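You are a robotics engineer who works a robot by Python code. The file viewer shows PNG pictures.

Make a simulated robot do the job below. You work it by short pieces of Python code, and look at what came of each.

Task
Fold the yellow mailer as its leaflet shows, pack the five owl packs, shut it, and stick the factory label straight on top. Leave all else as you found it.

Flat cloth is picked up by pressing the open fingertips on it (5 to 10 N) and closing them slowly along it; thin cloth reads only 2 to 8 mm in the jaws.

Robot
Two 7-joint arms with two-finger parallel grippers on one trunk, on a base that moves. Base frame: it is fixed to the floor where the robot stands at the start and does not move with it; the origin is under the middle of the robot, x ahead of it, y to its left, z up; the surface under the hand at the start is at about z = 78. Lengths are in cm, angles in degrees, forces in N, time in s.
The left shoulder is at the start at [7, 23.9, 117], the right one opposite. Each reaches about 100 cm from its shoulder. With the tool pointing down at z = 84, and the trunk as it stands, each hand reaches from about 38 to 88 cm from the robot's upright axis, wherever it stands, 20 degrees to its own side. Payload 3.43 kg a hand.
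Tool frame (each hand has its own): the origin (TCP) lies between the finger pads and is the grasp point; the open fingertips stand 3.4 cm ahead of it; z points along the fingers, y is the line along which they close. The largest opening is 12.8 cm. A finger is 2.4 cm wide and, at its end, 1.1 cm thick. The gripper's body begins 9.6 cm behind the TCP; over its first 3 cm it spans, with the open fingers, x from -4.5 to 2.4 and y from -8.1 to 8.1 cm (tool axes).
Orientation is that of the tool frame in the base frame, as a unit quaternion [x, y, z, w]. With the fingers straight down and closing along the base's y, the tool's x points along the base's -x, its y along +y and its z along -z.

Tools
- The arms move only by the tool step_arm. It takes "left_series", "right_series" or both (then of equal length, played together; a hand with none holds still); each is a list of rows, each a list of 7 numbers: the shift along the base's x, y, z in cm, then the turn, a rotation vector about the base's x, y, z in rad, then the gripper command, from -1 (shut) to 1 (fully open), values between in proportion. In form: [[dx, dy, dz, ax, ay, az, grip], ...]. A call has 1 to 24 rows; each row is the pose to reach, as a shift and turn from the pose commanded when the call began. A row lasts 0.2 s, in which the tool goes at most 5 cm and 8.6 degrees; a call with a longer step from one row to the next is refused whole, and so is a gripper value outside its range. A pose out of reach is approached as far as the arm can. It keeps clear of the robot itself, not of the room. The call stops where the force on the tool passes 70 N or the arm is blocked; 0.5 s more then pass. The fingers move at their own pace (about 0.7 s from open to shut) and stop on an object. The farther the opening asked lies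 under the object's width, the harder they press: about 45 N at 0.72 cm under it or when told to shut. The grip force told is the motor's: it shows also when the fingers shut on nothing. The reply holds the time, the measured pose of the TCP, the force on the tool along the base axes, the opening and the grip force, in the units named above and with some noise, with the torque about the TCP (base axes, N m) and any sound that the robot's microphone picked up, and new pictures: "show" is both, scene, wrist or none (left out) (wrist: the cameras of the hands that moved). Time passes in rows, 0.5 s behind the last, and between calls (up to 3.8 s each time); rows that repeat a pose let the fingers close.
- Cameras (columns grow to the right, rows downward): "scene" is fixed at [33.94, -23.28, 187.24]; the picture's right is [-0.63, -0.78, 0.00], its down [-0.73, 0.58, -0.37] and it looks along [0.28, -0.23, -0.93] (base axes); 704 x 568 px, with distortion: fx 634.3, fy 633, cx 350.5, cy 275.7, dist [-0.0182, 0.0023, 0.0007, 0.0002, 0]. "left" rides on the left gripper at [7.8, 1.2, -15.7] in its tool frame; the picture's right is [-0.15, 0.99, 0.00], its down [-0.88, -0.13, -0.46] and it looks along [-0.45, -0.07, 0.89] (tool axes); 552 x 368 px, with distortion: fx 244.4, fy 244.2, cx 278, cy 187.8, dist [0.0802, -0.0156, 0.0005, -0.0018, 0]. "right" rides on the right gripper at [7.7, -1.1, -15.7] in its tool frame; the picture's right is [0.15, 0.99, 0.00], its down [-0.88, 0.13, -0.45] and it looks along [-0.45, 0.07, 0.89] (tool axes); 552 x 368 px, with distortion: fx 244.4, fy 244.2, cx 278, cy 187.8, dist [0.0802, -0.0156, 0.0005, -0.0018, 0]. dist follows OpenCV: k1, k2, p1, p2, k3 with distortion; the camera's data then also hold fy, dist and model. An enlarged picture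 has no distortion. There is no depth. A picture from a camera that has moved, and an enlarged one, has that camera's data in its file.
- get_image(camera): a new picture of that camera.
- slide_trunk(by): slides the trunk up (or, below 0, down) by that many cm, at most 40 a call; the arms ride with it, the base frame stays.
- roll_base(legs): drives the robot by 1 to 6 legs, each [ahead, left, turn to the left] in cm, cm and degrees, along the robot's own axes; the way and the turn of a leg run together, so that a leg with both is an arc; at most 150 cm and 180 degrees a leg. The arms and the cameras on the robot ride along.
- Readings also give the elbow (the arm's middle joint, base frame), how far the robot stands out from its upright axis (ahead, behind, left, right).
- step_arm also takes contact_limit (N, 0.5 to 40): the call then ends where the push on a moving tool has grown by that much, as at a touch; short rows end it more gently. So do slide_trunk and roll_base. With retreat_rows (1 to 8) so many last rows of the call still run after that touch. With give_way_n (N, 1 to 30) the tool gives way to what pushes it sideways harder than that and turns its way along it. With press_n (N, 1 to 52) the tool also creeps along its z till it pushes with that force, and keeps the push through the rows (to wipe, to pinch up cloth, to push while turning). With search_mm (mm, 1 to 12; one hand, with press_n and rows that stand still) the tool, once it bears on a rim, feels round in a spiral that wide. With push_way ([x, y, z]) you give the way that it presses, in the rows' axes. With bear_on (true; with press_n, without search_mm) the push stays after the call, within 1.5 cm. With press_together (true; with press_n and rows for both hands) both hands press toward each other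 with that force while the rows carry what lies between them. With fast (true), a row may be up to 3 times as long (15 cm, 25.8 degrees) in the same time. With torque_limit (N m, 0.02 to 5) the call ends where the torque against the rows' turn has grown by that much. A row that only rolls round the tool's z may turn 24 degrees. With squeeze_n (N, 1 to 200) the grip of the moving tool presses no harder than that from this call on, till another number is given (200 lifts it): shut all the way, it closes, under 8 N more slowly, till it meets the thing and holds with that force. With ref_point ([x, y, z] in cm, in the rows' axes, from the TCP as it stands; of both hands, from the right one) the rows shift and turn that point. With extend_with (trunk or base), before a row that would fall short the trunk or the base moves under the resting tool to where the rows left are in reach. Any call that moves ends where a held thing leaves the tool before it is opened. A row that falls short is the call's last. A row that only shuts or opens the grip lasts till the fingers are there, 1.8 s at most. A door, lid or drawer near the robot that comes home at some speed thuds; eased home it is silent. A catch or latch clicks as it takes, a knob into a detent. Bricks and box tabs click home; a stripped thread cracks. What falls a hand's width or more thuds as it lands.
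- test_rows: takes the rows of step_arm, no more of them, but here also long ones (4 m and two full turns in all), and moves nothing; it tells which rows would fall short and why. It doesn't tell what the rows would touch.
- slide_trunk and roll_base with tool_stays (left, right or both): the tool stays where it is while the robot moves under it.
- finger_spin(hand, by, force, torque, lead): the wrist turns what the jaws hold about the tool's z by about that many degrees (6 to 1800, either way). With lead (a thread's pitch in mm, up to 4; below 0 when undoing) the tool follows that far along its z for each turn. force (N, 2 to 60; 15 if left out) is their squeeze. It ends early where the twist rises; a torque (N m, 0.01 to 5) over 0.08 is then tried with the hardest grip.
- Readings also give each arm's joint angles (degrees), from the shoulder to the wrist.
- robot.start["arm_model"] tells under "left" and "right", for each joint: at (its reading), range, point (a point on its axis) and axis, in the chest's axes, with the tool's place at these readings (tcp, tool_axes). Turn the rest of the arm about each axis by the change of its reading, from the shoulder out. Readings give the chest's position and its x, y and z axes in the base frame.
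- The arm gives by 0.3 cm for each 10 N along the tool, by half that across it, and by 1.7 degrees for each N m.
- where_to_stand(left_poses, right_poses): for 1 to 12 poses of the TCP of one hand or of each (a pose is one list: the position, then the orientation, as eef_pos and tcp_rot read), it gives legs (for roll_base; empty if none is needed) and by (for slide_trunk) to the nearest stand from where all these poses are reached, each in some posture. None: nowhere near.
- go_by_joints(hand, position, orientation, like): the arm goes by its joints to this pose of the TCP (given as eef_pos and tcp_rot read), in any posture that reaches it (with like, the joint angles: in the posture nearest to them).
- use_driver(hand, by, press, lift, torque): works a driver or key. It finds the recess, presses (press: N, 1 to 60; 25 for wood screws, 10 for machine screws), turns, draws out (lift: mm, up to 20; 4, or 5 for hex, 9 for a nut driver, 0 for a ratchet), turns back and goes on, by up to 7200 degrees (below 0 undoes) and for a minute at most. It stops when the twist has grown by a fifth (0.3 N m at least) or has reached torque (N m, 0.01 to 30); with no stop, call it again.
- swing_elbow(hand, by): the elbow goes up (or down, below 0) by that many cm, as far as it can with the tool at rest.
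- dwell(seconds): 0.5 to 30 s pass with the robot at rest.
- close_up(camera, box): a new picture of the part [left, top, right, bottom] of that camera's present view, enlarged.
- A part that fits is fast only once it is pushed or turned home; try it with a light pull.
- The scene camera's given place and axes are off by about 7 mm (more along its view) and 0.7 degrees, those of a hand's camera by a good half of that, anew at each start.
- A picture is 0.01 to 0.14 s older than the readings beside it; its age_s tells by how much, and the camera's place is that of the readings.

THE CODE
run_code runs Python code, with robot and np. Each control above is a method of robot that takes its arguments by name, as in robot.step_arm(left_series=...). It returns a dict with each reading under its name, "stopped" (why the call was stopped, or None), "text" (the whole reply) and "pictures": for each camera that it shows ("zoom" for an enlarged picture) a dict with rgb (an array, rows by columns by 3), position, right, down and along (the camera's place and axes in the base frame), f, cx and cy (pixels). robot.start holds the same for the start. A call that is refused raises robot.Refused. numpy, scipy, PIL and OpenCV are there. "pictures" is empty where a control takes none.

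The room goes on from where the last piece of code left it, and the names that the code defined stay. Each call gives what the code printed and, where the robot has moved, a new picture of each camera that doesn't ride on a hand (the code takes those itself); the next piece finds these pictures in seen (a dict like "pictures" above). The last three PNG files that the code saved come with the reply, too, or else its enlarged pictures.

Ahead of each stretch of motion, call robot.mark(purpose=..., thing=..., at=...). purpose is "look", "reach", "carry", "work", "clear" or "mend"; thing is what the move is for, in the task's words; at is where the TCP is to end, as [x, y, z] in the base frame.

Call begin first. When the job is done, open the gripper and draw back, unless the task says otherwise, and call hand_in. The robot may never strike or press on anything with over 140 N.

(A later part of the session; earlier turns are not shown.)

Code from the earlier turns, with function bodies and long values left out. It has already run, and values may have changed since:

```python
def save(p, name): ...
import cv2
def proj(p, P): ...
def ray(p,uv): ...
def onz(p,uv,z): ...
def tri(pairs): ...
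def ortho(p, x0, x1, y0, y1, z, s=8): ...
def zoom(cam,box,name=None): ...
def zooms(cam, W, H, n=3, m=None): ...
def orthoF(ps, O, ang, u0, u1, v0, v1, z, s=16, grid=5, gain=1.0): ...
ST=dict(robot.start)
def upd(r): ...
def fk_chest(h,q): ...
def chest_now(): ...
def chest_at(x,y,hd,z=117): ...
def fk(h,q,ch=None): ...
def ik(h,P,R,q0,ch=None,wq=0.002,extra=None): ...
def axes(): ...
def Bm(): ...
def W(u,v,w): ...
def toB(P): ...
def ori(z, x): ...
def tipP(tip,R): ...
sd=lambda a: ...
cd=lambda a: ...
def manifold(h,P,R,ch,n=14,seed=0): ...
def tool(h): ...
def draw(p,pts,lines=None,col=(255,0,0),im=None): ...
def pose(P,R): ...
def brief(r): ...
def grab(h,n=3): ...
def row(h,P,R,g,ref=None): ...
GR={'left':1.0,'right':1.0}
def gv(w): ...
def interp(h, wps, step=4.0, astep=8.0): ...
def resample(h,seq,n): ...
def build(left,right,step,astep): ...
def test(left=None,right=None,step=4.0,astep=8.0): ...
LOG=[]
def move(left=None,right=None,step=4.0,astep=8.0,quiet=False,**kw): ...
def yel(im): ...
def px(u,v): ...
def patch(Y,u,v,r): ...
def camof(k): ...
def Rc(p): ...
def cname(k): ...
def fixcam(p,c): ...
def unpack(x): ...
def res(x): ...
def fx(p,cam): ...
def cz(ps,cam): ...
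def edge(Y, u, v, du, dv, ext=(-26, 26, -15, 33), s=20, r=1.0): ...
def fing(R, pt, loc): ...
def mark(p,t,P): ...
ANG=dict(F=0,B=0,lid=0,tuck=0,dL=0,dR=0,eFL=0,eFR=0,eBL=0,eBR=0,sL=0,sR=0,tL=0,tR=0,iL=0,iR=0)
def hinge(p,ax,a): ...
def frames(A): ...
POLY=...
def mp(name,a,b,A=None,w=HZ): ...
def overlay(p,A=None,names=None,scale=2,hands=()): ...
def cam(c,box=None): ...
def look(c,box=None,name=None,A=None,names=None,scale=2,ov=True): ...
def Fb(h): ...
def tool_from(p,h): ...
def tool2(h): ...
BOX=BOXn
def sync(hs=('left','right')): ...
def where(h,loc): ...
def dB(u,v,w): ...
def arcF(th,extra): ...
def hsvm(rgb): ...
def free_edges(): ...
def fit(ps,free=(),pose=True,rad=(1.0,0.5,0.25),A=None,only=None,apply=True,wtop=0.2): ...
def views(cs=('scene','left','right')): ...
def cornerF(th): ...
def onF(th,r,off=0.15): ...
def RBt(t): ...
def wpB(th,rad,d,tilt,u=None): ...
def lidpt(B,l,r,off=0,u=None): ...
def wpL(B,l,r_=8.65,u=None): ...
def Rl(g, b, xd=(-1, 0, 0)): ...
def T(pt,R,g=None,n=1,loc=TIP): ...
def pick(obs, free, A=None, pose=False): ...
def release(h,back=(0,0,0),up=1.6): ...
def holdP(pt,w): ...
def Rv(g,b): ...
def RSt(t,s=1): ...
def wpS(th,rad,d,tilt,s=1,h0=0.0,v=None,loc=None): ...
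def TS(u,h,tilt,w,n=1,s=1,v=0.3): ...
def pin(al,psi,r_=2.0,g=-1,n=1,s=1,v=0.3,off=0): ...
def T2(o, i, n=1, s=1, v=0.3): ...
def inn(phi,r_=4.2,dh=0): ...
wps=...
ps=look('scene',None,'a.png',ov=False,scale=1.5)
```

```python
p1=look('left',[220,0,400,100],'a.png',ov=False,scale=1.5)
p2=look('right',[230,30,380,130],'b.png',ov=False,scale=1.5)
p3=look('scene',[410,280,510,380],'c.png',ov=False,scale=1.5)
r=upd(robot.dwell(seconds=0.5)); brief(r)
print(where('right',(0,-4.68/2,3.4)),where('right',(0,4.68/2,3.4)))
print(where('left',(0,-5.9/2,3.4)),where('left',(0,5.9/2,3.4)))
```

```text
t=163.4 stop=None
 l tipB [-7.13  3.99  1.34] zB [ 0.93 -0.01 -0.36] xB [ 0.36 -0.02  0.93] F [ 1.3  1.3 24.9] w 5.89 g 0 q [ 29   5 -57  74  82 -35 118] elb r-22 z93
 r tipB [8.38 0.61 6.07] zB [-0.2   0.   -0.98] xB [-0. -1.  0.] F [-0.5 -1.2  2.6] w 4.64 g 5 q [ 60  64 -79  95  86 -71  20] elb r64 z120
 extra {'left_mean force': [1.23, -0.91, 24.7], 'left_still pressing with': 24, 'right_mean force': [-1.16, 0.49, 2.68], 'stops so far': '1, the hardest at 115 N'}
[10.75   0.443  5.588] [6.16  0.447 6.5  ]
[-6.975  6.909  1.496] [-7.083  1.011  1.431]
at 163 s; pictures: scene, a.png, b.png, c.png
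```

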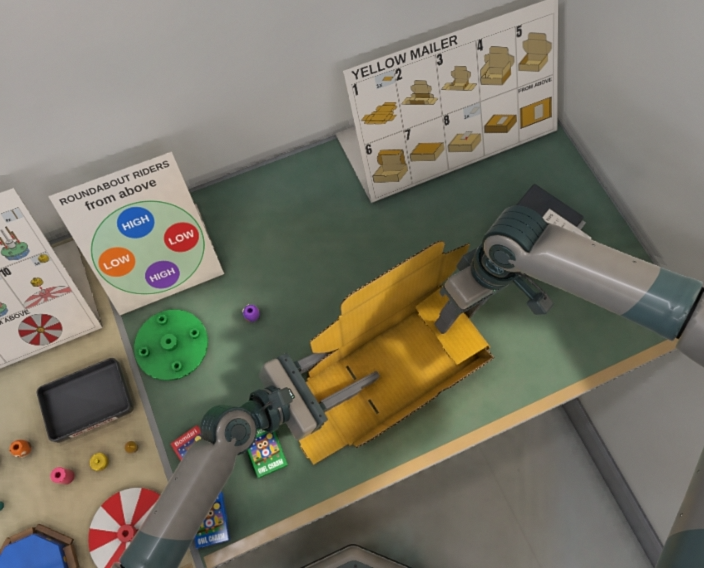

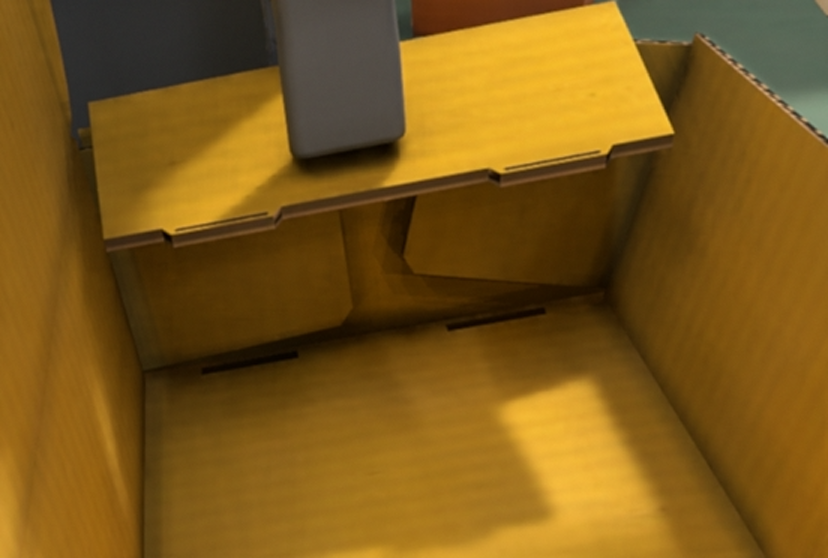

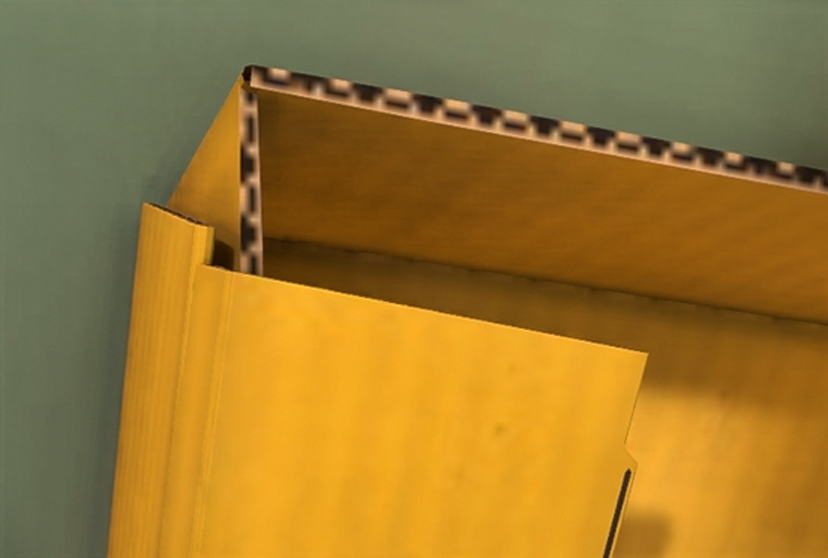

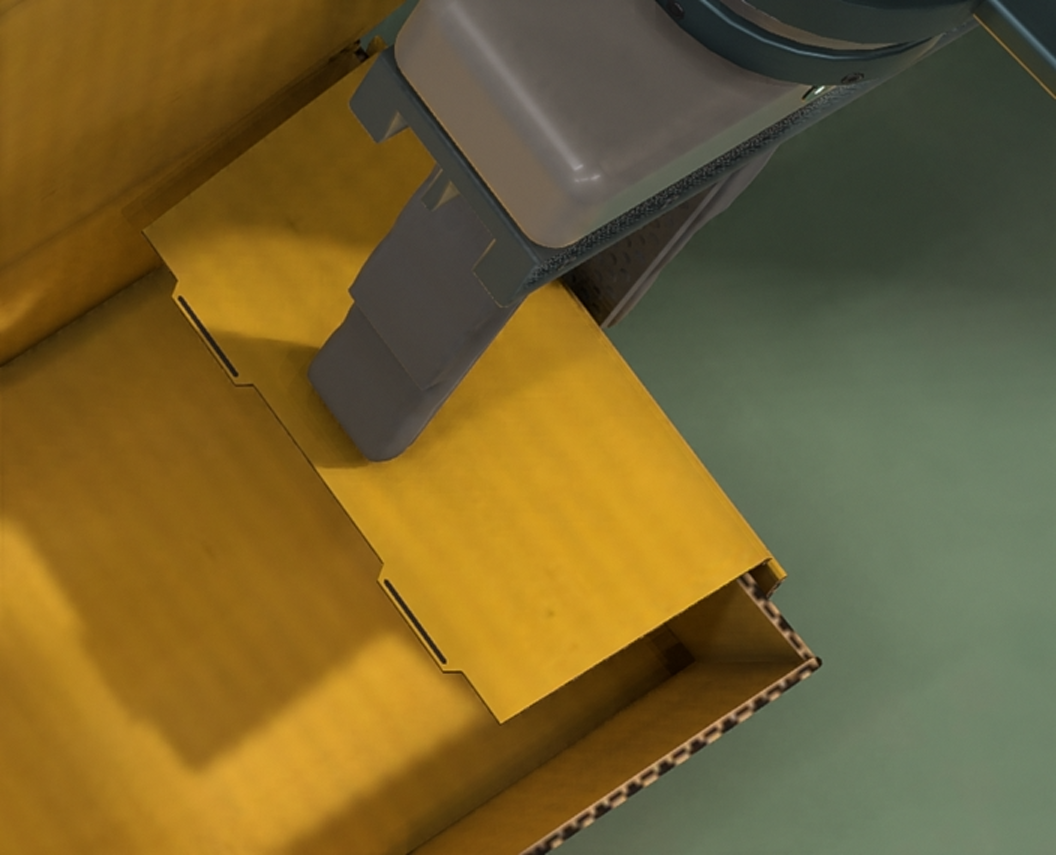

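```python
ANG.update(sR=90,tR=45,iR=53,eFR=95,eBR=90,F=72,B=88)
p1=look('left',[220,0,420,130],'a.png',scale=1.5)
p2=look('right',[230,30,470,210],'b.png',scale=1.5)
p3=look('left',[240,100,480,260],'c.png',scale=1.5)
print([p['rgb'].shape for p in (p1,p2,p3)])
```

```text
[(372, 552, 3), (372, 552, 3), (372, 552, 3)]
at 163 s; pictures: a.png, b.png, c.png
```

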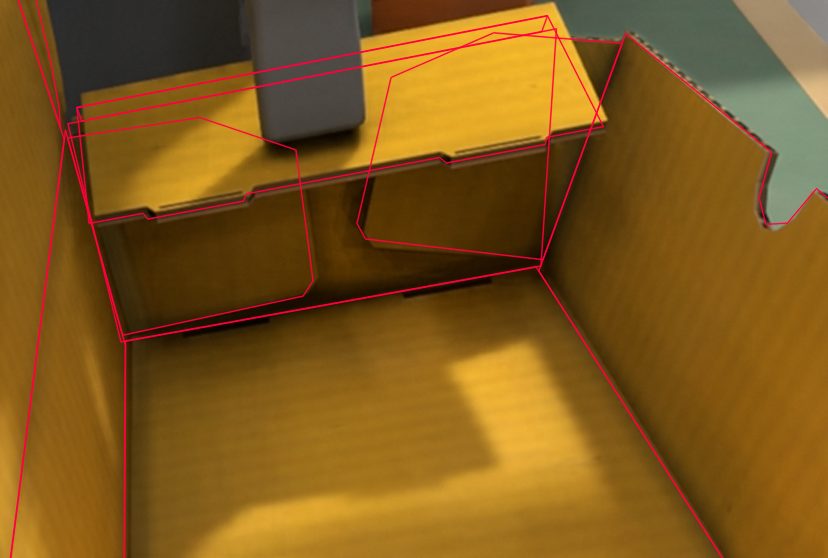

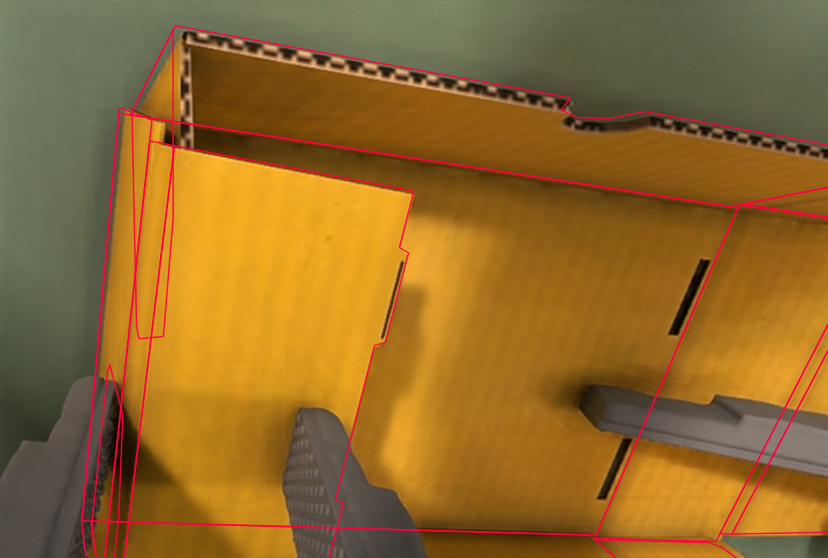

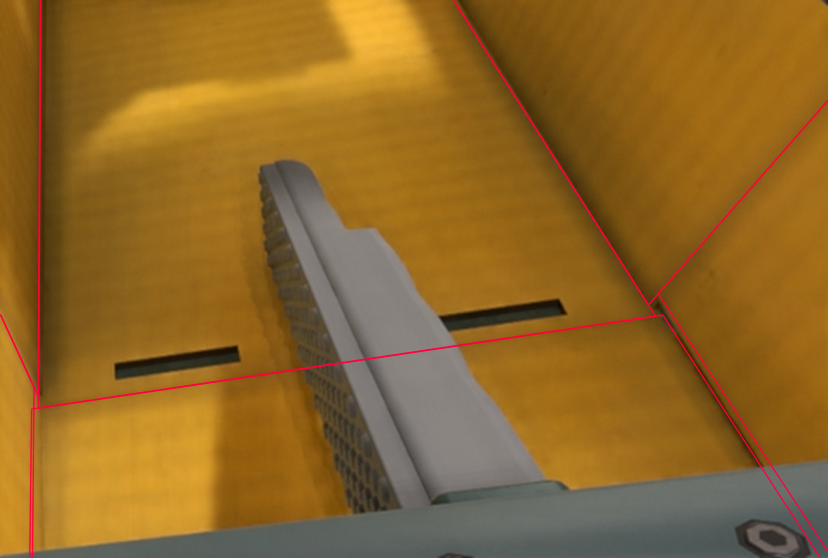

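```python
BOX['O']=W(-0.2,0,0)
def CP(Po,Pi,n=1,s=1):
    # contact corners (back side of the pads) of outer and inner finger, given for the right side; s mirrors
    Po=np.array(Po,float)*[s,1,1]; Pi=np.array(Pi,float)*[s,1,1]; d=Pi-Po; w=np.linalg.norm(d); y=s*d/w
    x=np.cross([0,0,1],y); x/=np.linalg.norm(x); z=np.cross(x,y)
    R=Bm()@np.array([x,y,z]).T
    return (fing(R,Po,(-1.2,-s*w/2,3.4)),R,gv(w),n)
a=CP((10.95,1.64,5.59),(6.36,1.64,6.5)); print(toB(a[0]),toB(tool2('right')[0]),(Bm().T@a[1]).round(2))
sync(['right']); GR['right']=gv(4.64)
wp=[CP((11.05,1.3,5.55),(5.9,0.4,7.3),2),CP((11.1,0.4,5.5),(5.2,-2.4,7.6),2),CP((11.1,-0.5,5.5),(4.6,-6.0,7.6),3),CP((11.1,-1,5.5),(4.5,-9.3,7.3),2),CP((11.1,-1,5.5),(4.5,-9.35,5.0),2)]
print([round(6.4*(w[2]+1),1) for w in wp])
test(right=wp)
```

```text
[9.316 0.44  9.38 ] [9.318 0.442 9.379] [[ 0.   -0.98 -0.19]
 [-1.   -0.    0.  ]
 [ 0.    0.19 -0.98]]
[5.5, 6.9, 8.8, 10.8, 10.7]
test(11 rows): every row is in reach
at 163 s; pictures: scene
```

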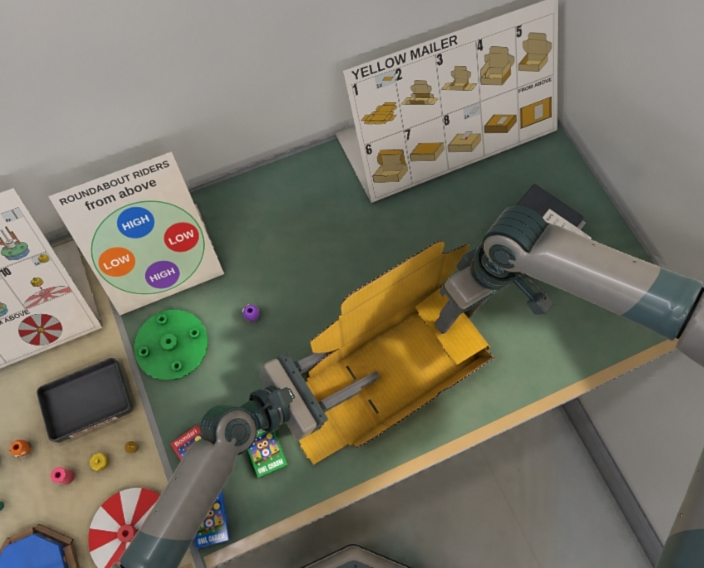

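```python
def body(P,R):
    return np.array([toB(P+R@np.array([x,y,z])) for x in(-4.5,2.4) for y in(-8.1,8.1) for z in(-9.6,-12.6)])
mv=max(body(w[0],w[1])[:,1].max() for w in wp); print([body(w[0],w[1])[np.argmax(body(w[0],w[1])[:,1])].round(1) for w in wp])
if mv<7.4:
    mark('reach','front wall of the yellow mailer',wp[-1][0])
    r=move(right=wp,contact_limit=15)
    ANG.update(tR=45,iR=25)
    look('right',None,'a.png'); look('left',[200,0,440,160],'b.png',ov=False,scale=1.5)
```

```text
[array([20.5,  6.3, 19. ]), array([18.1,  7.4, 19.3]), array([14.6,  6.8, 20.1]), array([11.9,  5.3, 20.8]), array([ 9.9,  2.7, 18.6])]
t=167.3 stop=None
 l tipB [-6.93  3.99  1.33] zB [ 0.93 -0.01 -0.36] xB [ 0.36 -0.01  0.93] F [ 0.4  1.4 25.2] w 5.90 g 0 q [ 29   5 -56  74  82 -35 118] elb r-22 z94
 r tipB [ 8.8  -5.81  5.23] zB [ 0.03  0.04 -1.  ] xB [ 0.78 -0.62  0.  ] F [ 1.3 -0.3  0.8] w 10.63 g 1 q [ 58  69 -83 113  67 -73 -14] elb r66 z121
 extra {'left_still pressing with': 24, "right joints allow a turn about the tool's z of": [190.0, -160.0], 'stops so far': '1, the hardest at 115 N'}
at 167 s; pictures: scene, a.png, b.png
```

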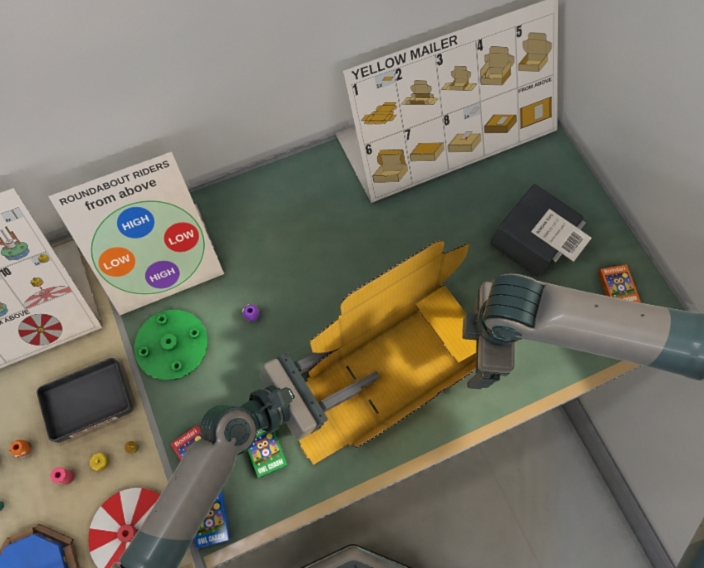

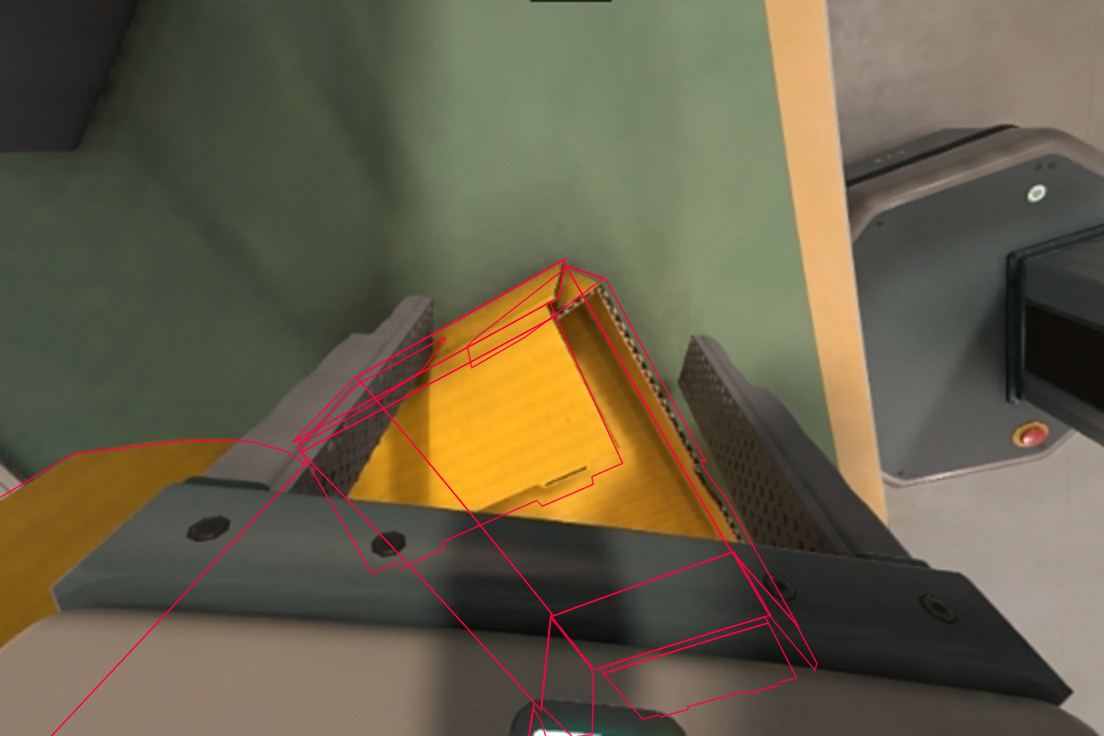

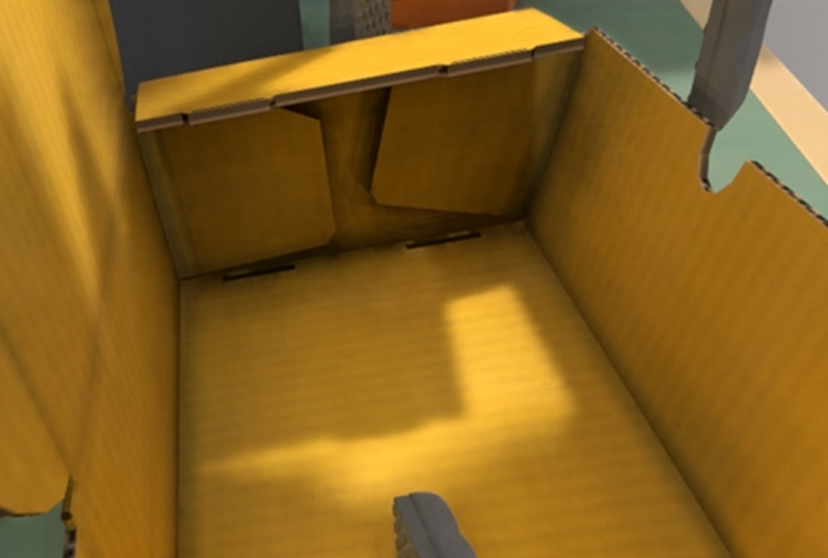

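```python
wp=[CP((11.1,-1,5.5),(4.5,-8.6,5.0),1),CP((11.05,-1,5.5),(4.5,-6.85,5.0),7)]
mark('work','front wall of the yellow mailer',wp[-1][0])
r=move(right=wp,contact_limit=15)
ANG.update(F=89,tR=55,iR=22,eFR=90)
look('right',[180,90,400,280],'a.png',scale=1.5); look('right',[180,90,400,280],'c.png',scale=1.5,ov=False); look('left',[200,0,440,160],'b.png',ov=False,scale=1.5)
```

```text
t=169.4 stop=None
 l tipB [-6.93  3.99  1.33] zB [ 0.93 -0.01 -0.36] xB [ 0.36 -0.01  0.93] F [-0.2  1.6 25.4] w 5.90 g 1 q [ 29   5 -56  74  82 -35 118] elb r-22 z94
 r tipB [ 8.57 -4.78  5.08] zB [ 0.05  0.04 -1.  ] xB [ 0.67 -0.74  0.  ] F [ 1.  -2.1 -0.3] w 8.56 g 0 q [ 58  67 -82 112  67 -75  -4] elb r65 z120
 extra {'left_still pressing with': 24, "right joints allow a turn about the tool's z of": [180.0, -170.0], 'stops so far': '1, the hardest at 115 N'}
at 169 s; pictures: scene, a.png, c.png, b.png
```

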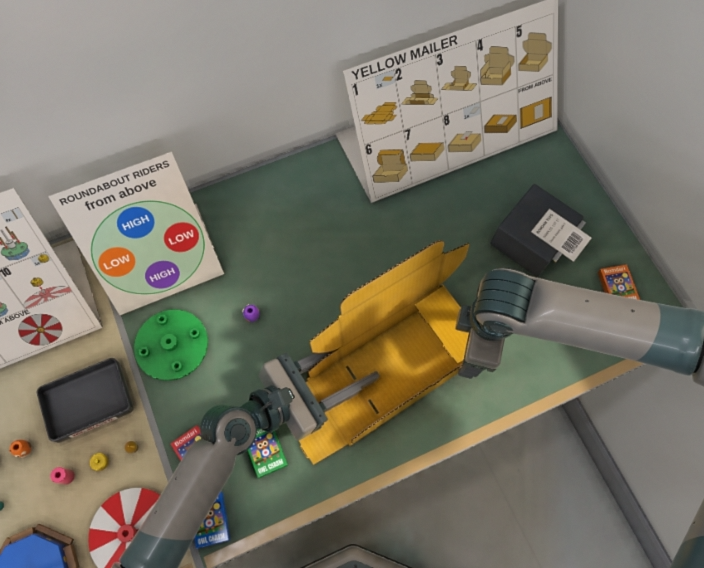

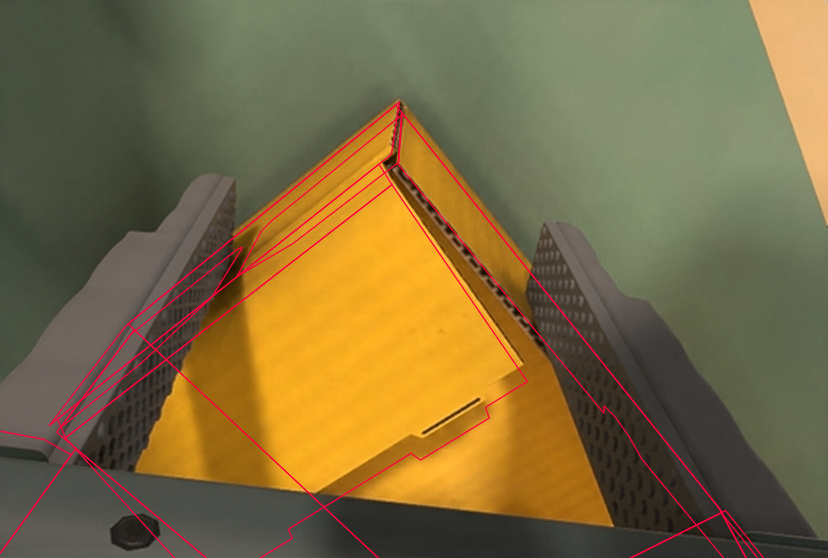

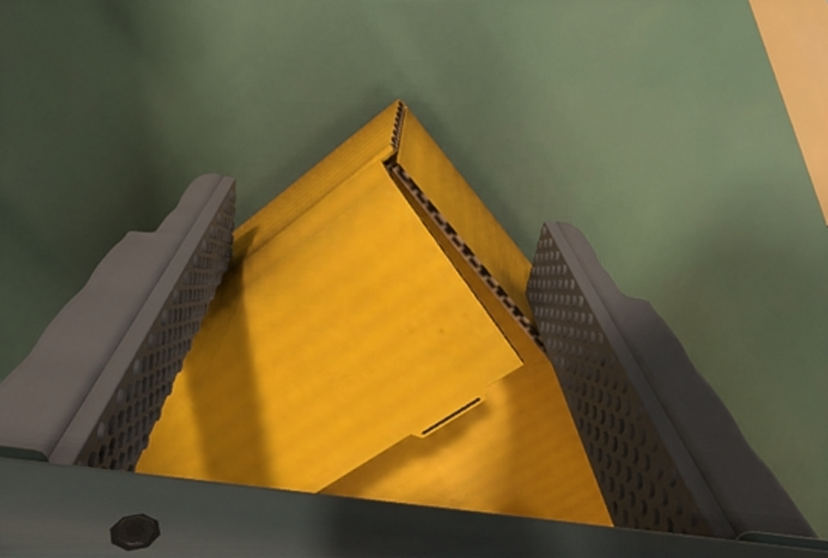

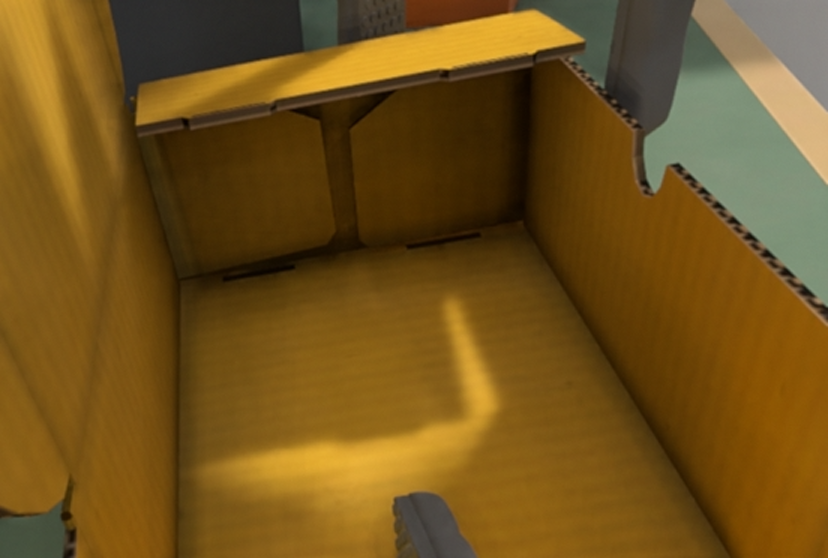

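```python
def CP(Po,Pi,n=1,s=1,lean=0):
    Po=np.array(Po,float)*[s,1,1]; Pi=np.array(Pi,float)*[s,1,1]; d=Pi-Po; w=np.linalg.norm(d); y=s*d/w
    x=np.cross([0,0,1],y); x/=np.linalg.norm(x); z=np.cross(x,y)
    x,z=x*cd(lean)+z*sd(lean),z*cd(lean)-x*sd(lean)
    R=Bm()@np.array([x,y,z]).T
    return (fing(R,Po,(-1.2,-s*w/2,3.4)),R,gv(w),n)
wp=[CP((11.05,-1,5.6),(4.6,-7.15,6.8),2,lean=2),CP((11.05,-1,5.8),(5.2,-7.1,9.5),2,lean=6),CP((11.05,-1,5.8),(5.7,-4.6,9.3),2,lean=6),CP((11.02,-1,5.7),(6.0,-2.4,8.2),2,lean=3),CP((11.0,-1,5.6),(6.1,-1,6.7),3)]
print([round(6.4*(w[2]+1),1) for w in wp]); print([body(w[0],w[1])[np.argmax(body(w[0],w[1])[:,1])].round(1) for w in wp])
if test(right=wp):
    mark('work','right inner wall of the yellow mailer',wp[-1][0])
    r=move(right=wp,contact_limit=15)
    ANG.update(F=82,tR=55,iR=35,eFR=90)
    look('right',[230,30,470,210],'a.png',scale=1.5); look('right',[230,30,380,130],'c.png',scale=1.5,ov=False); look('left',[200,0,440,160],'b.png',ov=False,scale=1.5)
```

```text
[9.0, 9.2, 7.3, 5.8, 5.0]
[array([13.3,  4.9, 21.1]), array([16.6,  7.1, 19.3]), array([19.8,  6.8, 18. ]), array([21.6,  4.5, 18. ]), array([20. ,  2.3, 20. ])]
test(13 rows): every row is in reach
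t=173.5 stop=None
 l tipB [-6.93  3.99  1.33] zB [ 0.93 -0.01 -0.36] xB [ 0.36 -0.01  0.93] F [ 0.5  2.4 25.9] w 5.89 g 0 q [ 29   5 -56  74  82 -35 118] elb r-22 z94
 r tipB [ 8.68 -2.02  6.14] zB [-0.22  0.01 -0.98] xB [-0. -1. -0.] F [ 1.  -0.7  1.6] w 5.08 g 1 q [ 60  67 -80  99  88 -69  19] elb r65 z121
 extra {'left_still pressing with': 24, "right joints allow a turn about the tool's z of": [150.0, -190.0], 'stops so far': '1, the hardest at 115 N'}
at 173 s; pictures: scene, a.png, c.png, b.png
```

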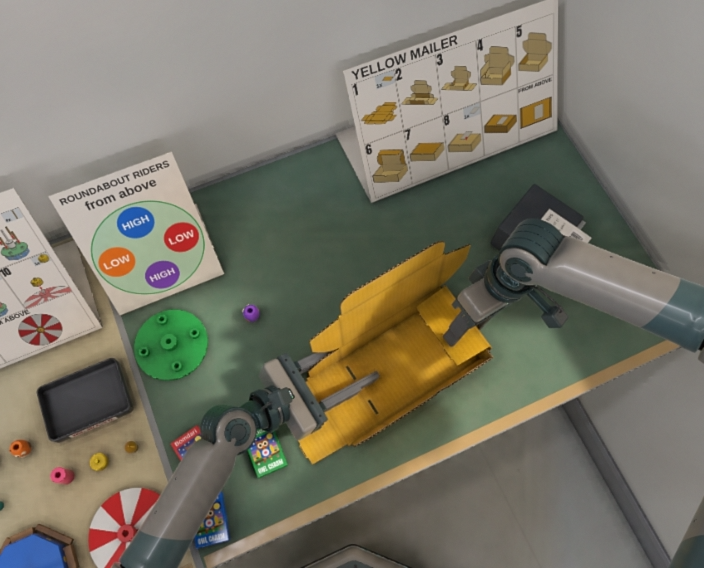

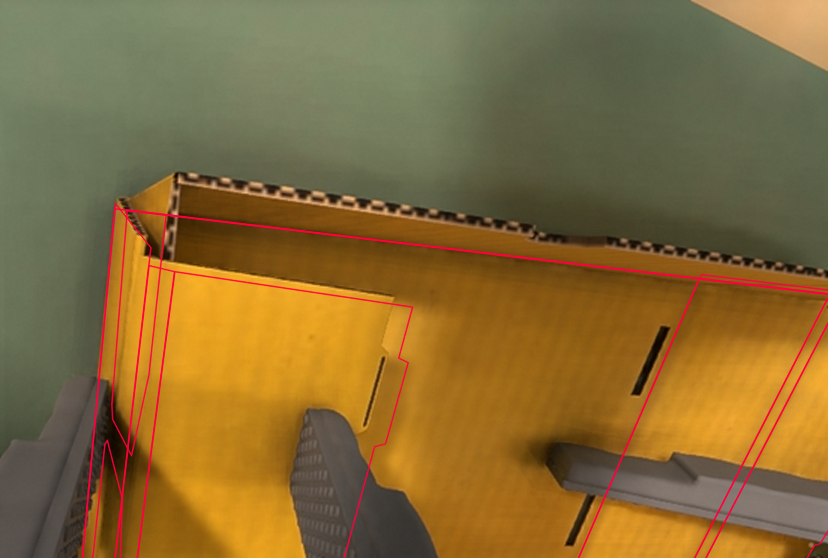

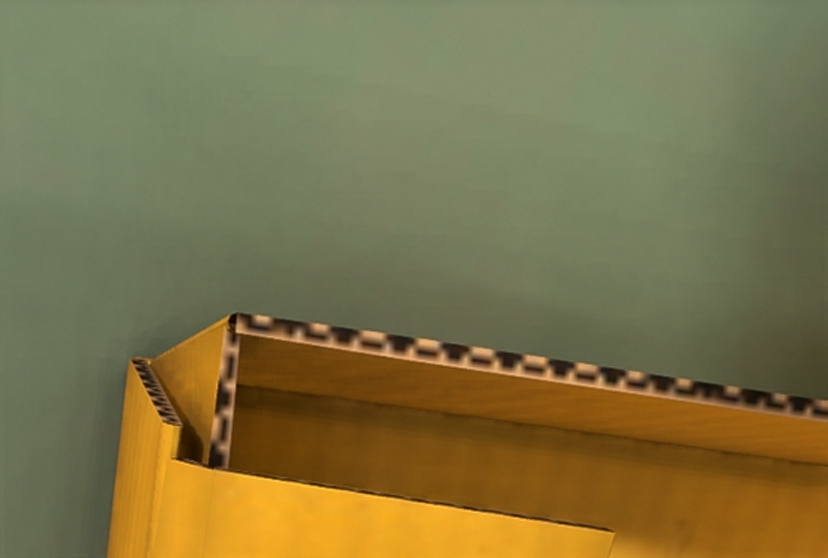

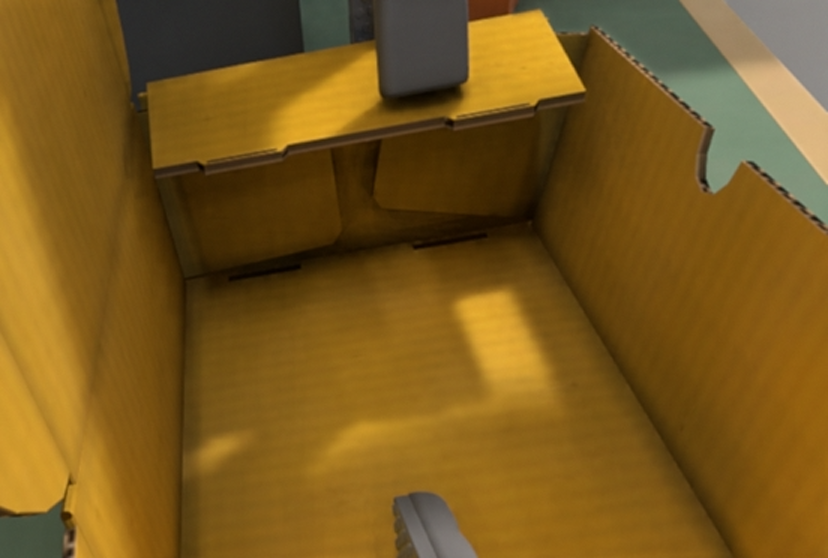

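```python
pA=look('right',[250,72,310,132],'a.png',scale=2,ov=False)
pB=look('left',[335,0,395,45],'b.png',scale=2,ov=False)
pC=look('scene',[455,325,505,375],'c.png',scale=1.5,ov=False)
print(where('right',(0,-5.08/2,3.4)),where('right',(0,5.08/2,3.4)))
print([toB(p['position']) for p in (pA,pB,pC)])
```

```text
[11.205 -2.145  5.505] [ 6.248 -2.142  6.614]
[array([ 14.262, -10.05 ,  24.338]), array([-22.077,   3.098,  15.111]), array([-24.79 , -17.884, 109.015])]
at 173 s; pictures: a.png, b.png, c.png
```

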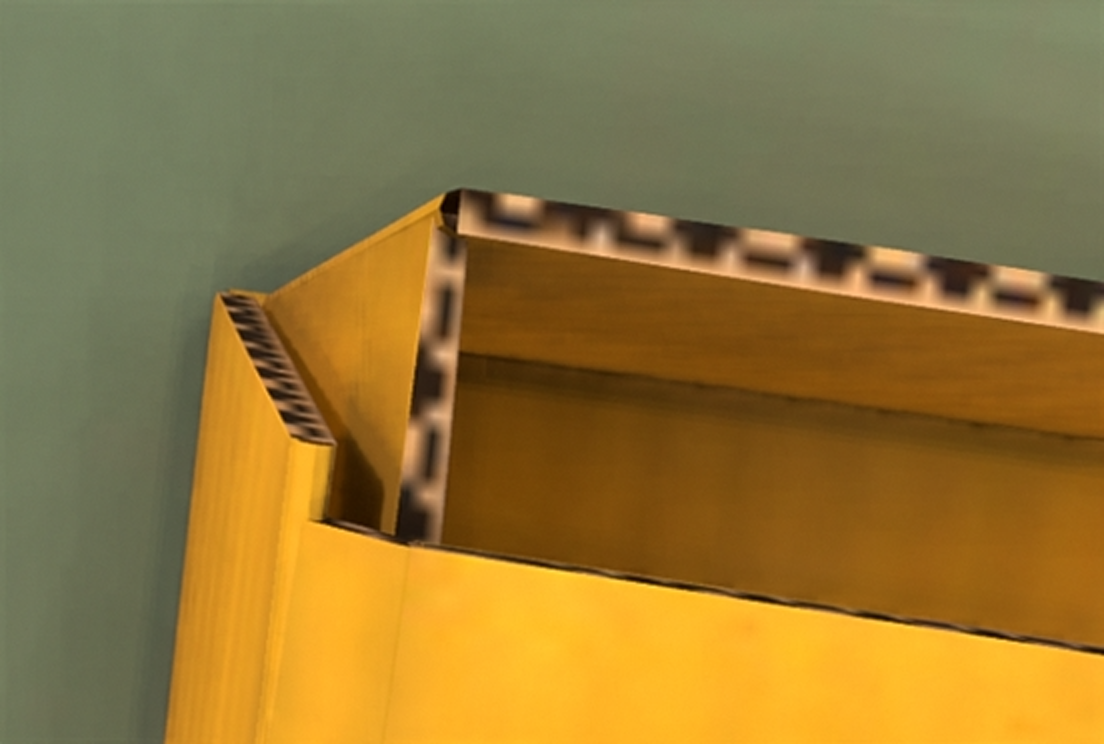

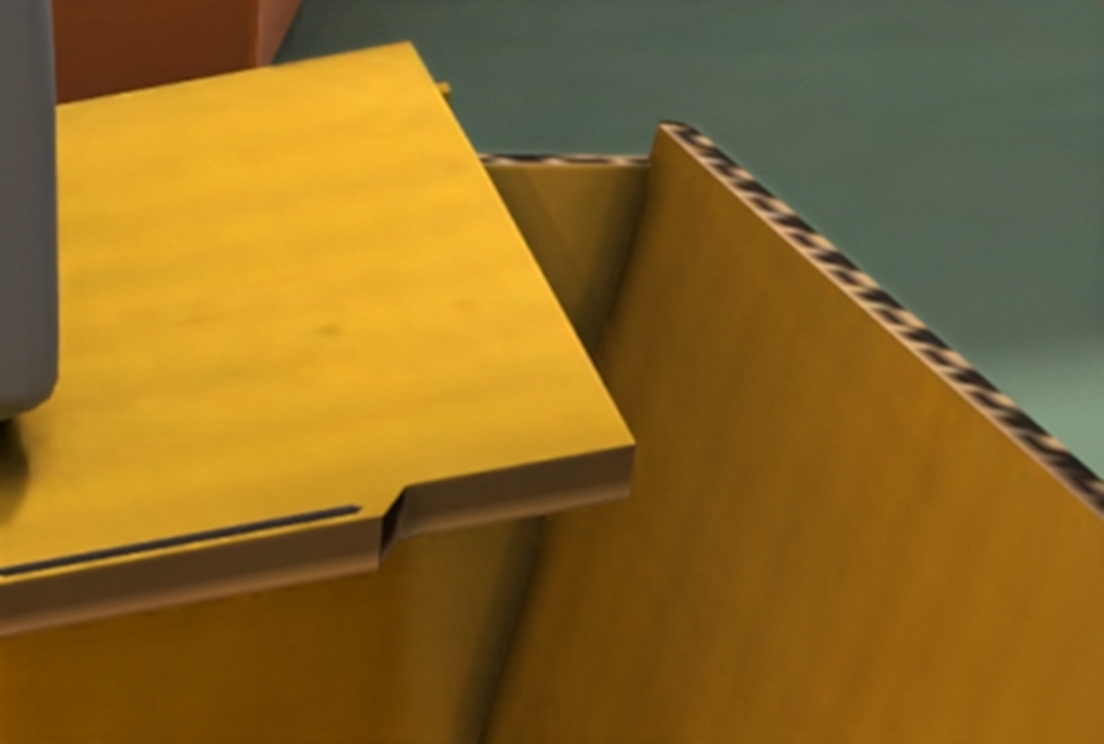

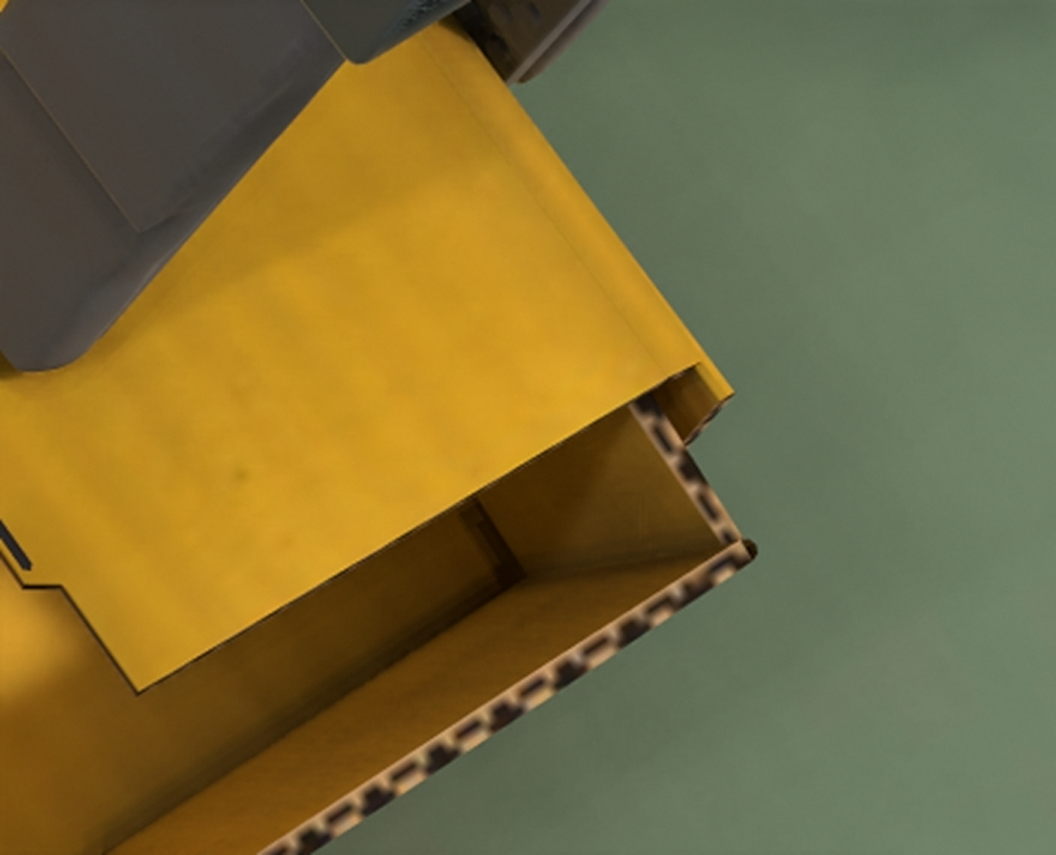

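```python
def ray(p,uv,sc):
    uv=(np.array(uv,float)+.5)/sc-.5
    d=p['along']+p['right']*(uv[0]-p['cx'])/p['f']+p['down']*(uv[1]-p['cy'])/p['f']
    return toB(p['position']),(d/np.linalg.norm(d))@Bm()
def tr(*rs):
    A=sum(np.eye(3)-np.outer(d,d) for o,d in rs); b=sum((np.eye(3)-np.outer(d,d))@o for o,d in rs); X=np.linalg.solve(A,b)
    return X.round(2),[round(float(np.linalg.norm(np.cross(X-o,d))),2) for o,d in rs]
def atax(r,i,val): o,d=r; return (o+d*(val-o[i])/d[i]).round(2)
print('F inner top corner',tr(ray(pA,(458,233),2),ray(pB,(663,123),2)))
print('i hinge front top',tr(ray(pA,(407,544),2),ray(pB,(410,42),2)))
print('outer wall top front',tr(ray(pA,(300,437),2),ray(pB,(449,86),2)), tr(ray(pA,(290,437),2),ray(pC,(733,395),1.5)))
print('free corner',tr(ray(pB,(634,444),2),ray(pC,(139,692),1.5)))
print('outer wall bottom front',atax(ray(pA,(218,293),2),2,0.15))
for uv in[(650,160),(482,158)]: print('ear top',atax(ray(pB,uv,2),0,10.35))
for uv in [(311,520),(407,544),(401,538),(442,545),(290,437),(333,445)]: print(uv,atax(ray(pA,uv,2),2,6.6))
```

```text
F inner top corner (array([10.3 , -8.28,  6.12]), [0.09, 0.09])
i hinge front top (array([10.51, -6.67,  6.79]), [0.08, 0.08])
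outer wall top front (array([11.1 , -7.12,  6.35]), [0.09, 0.09]) (array([11.12, -7.13,  6.04]), [0.15, 0.15])
free corner (array([ 4.4 , -6.4 ,  6.21]), [0.07, 0.07])
outer wall bottom front [10.77 -6.96  0.15]
ear top [10.35 -8.34  5.9 ]
ear top [10.35 -7.23  6.1 ]
(311, 520) [11.06 -6.64  6.6 ]
(407, 544) [10.5  -6.56  6.6 ]
(401, 538) [10.54 -6.59  6.6 ]
(442, 545) [10.29 -6.57  6.6 ]
(290, 437) [11.23 -7.07  6.6 ]
(333, 445) [10.98 -7.06  6.6 ]
at 173 s; pictures: none, as the robot has not moved
```

```python
rayB=ray
def ray(p,uv):
    uv=np.atleast_2d(np.array(uv,float)); 
    if p.get('dist') is not None and np.any(p['dist']):
        K=np.array([[p['f'],0,p['cx']],[0,p.get('fy',p['f']),p['cy']],[0,0,1]]); xy=cv2.undistortPoints(uv[:,None,:],K,np.array(p['dist'],float))[:,0]
    else: xy=(uv-[p['cx'],p['cy']])/p['f']
    d=np.asarray(p['along'])+xy[:,:1]*np.asarray(p['right'])+xy[:,1:]*np.asarray(p['down'])
    return d/np.linalg.norm(d,axis=1,keepdims=True)
def rayB(p,uv,sc=1):
    return toB(p['position']),ray(p,(np.array(uv,float)+.5)/sc-.5)[0]@Bm()
p=cam('right'); print(onz(p,proj(p,np.array([W(3,-2,0)])),78),W(3,-2,0))
for t in LOG[-5:-3]: print(t[:1500]); print('----')
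```

```text
[ 46.464 -52.817  78.   ] [ 46.464 -52.817  78.   ]
clock: 160.6
left_eef_pos: [53.76, -40.39, 80.57]
left_tcp_rot: [-0.546, 0.619, -0.378, -0.419]
left_contact_force: [2.1, -1.3, 23.7]
left_mean force: [1.65, -1.18, 23.46]
left_still pressing with: 24
left_moment: [-0.53, 0.79, -0.01]
left_gripper_width: 5.89
left_grip_force: 0.3
left_joint angles: [29.0, 4.9, -56.7, 74.5, 81.1, -34.8, 118.3]
left_elbow: [41.42, 12.07, 93.14]
right_eef_pos: [47.94, -60.95, 87.81]
right_tcp_rot: [0.047, 0.938, 0.343, 0.017]
right_contact_force: [0.6, -1.0, 0.0]
right_mean force: [0.09, -0.93, 0.83]
right_moment: [0.01, 0.0, -0.03]
right_gripper_width: 6.21
right_grip_force: 0.2
right_joint angles: [52.0, 62.8, -69.6, 73.4, 119.3, -76.3, -11.9]
right_elbow: [15.07, -69.82, 117.05]
right joints allow a turn about the tool's z of: [190.0, -160.0]
trunk travel left (down, up): [-78.2, 15.8]
robot x, y, heading: [6.67, -4.37, -15.4]
stands out: [62.0, 29.9, 33.1, 68.4]
chest position: [6.76, -4.6, 130.04]
chest axes: [[0.9649, -0.2627, -0.0019], [0.2627, 0.9649, 0.0015], [0.0014, -0.0019, 1.0]]
stops so far: 1, the hardest at 115 N
----
clock: 162.7
left_eef_pos: [53.77, -40.38, 80.57]
left_tcp_rot: [-0.545, 0.619, -0.378, -0.42]
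left_contact_force: [1.4, -1.9, 22.6]
left_still pressing with: 24
left_moment: [-0.51, 0.76, 0.02]
left_gripper_width: 5.89
left_grip_force: 0.6
left_joint angles: [29.0, 4.8, -56.6, 74.3, 81.3, -34.8, 118.2]
left_elbow: [41.45, 11.86, 93.22]
right_eef_pos: [48.44, -59.29, 87.41]
right_tcp_rot: [0.048, 0.994, 0.099, 0.005]
right_contact_force: [-2.3, 0.3, 2.7]
right_moment: [0.17, 0.04, 0.04]
right_gripper_width: 4.68
right_grip_force: 6.1
right_joint angles: [60.2, 63.8, -78.8, 95.3, 86.5, -71.5, 19.2]
right_elbow: [15.79, -70.09, 120.02]
right joints allow a turn about the tool's z of: [150.0, -190.0]
trunk travel left (down, up): [-78.2, 15.8]
robot x, y, heading: [6.67, -4.38, -15.4]
stands out: [61.0, 29.9, 33.0, 68.7]
chest position: [6.73, -4.47, 129.95]
chest axes: [[0.9649, -0.2627, -0.0012], [0.2627, 0.9649, 0.001], [0.0009, -0.0013, 1.0]]
stops so far: 1, the hardest at 115 N
stopped in row 7 (right hand): the force on the tool changed by as much as was asked; the commanded pose now lies on the row's line, as far along as the tool got
----
at 173 s; pictures: none, as the robot has not moved
```

```python
wp=[T2((11.1,5.45),(6.25,5.8),2,v=-2.15),T2((11.1,4.95),(6.55,5.0),3,v=-2.15)]
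print([round(6.4*(w[2]+1),2) for w in wp])
r=move(right=wp,contact_limit=15)
print(where('right',(0,-ST['right_gripper_width']/2,3.4)),where('right',(0,ST['right_gripper_width']/2,3.4)),ST['right_moment'])
look('right',[230,30,380,160],'c.png',scale=1.5,ov=False); look('left',[200,0,440,160],'b.png',ov=False,scale=1.5)
```

```text
[4.86, 4.55]
t=175.0 stop=None
 l tipB [-6.93  3.99  1.33] zB [ 0.93 -0.01 -0.36] xB [ 0.36 -0.01  0.93] F [ 0.1  2.7 24.5] w 5.89 g 1 q [ 29   5 -56  74  82 -35 118] elb r-22 z94
 r tipB [ 8.83 -2.17  5.02] zB [-0.01  0.   -1.  ] xB [ 0. -1. -0.] F [0.3 0.2 4.7] w 4.56 g 0 q [ 61  65 -83 105  73 -74  32] elb r64 z120
 extra {'left_still pressing with': 24, "right joints allow a turn about the tool's z of": [140.0, -200.0], 'stops so far': '1, the hardest at 115 N'}
[11.207 -2.16   5.063] [ 6.647 -2.158  5.119] [0.11, 0.04, -0.01]
at 175 s; pictures: scene, c.png, b.png
```

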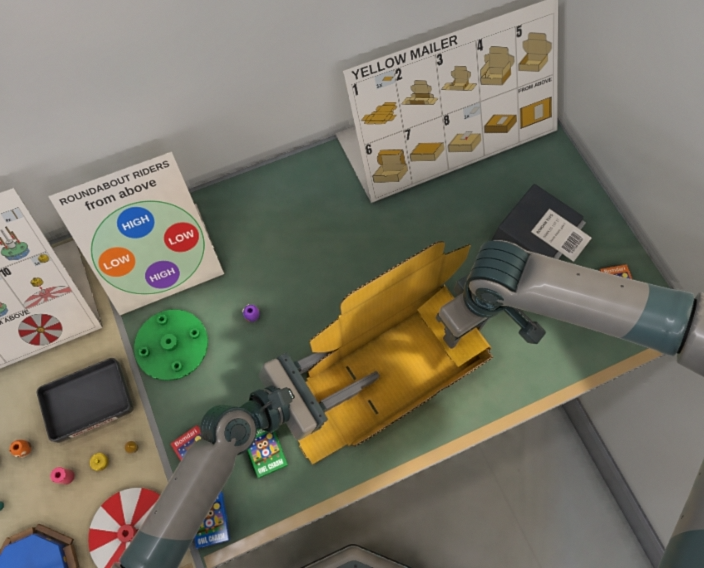

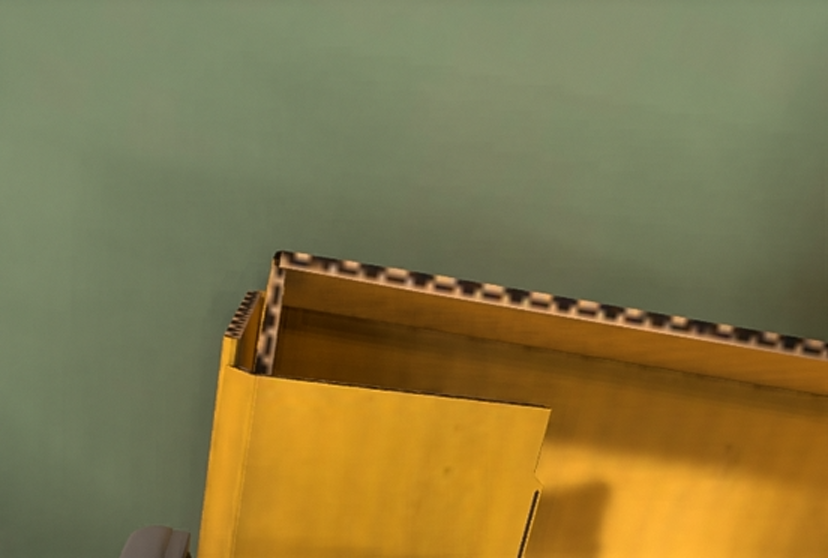

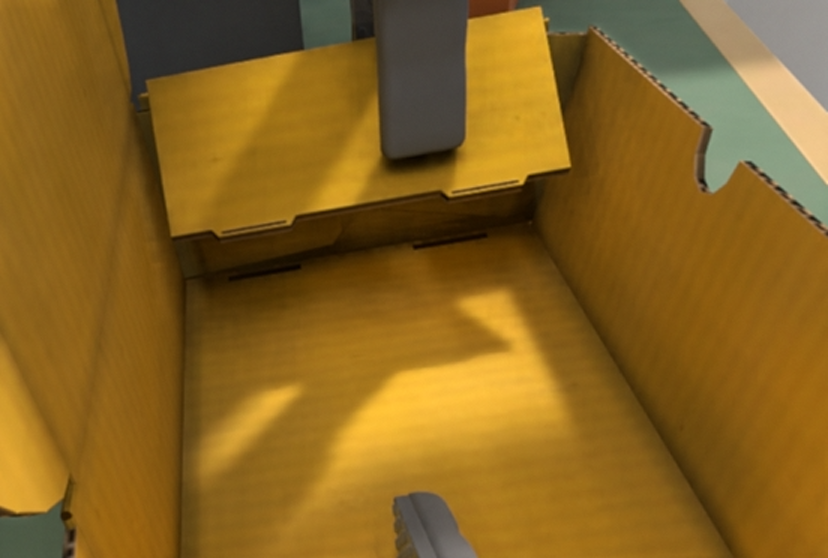

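```python
def inn2(phi,r_=4.3,u0=10.45,h0=6.8): return (u0-r_*sd(phi),h0+r_*cd(phi))
wp=[T2((11.1,inn2(p)[1]),inn2(p),3,v=-2.15) for p in (125,135,145)]
print([round(6.4*(w[2]+1),2) for w in wp])
r=move(right=wp,contact_limit=15)
print(where('right',(0,-ST['right_gripper_width']/2,3.4)),where('right',(0,ST['right_gripper_width']/2,3.4)),ST['right_moment'])
look('right',[230,30,380,160],'c.png',scale=1.5,ov=False); look('left',[200,0,440,160],'b.png',ov=False,scale=1.5)
```

```text
[4.17, 3.69, 3.12]
t=177.4 stop=stopped in row 9 (right hand): the force on the tool changed by as much as was asked; the commanded pose now lies on the row's line, as far along as the tool got
 l tipB [-6.94  4.    1.35] zB [ 0.93 -0.01 -0.36] xB [ 0.36 -0.01  0.93] F [-0.2  0.9 25.5] w 5.89 g 0 q [ 29   5 -56  74  82 -35 118] elb r-22 z93
 r tipB [ 9.22 -2.17  4.09] zB [-0.01  0.   -1.  ] xB [-0.01 -1.   -0.  ] F [ 2.9 -1.2  3.1] w 3.28 g 13 q [ 61  64 -85 104  73 -73  32] elb r64 z120
 extra {'left_still pressing with': 24, "right joints allow a turn about the tool's z of": [140.0, -200.0], 'stops so far': '1, the hardest at 115 N', 'stopped in row 9 (right hand)': "the force on the tool changed by as much as was asked; the commanded pose now lies on the row's line, as far along as the tool got"}
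[10.915 -2.244  4.115] [ 7.635 -2.212  4.157] [0.26, -0.04, -0.09]
at 177 s; pictures: scene, c.png, b.png
```

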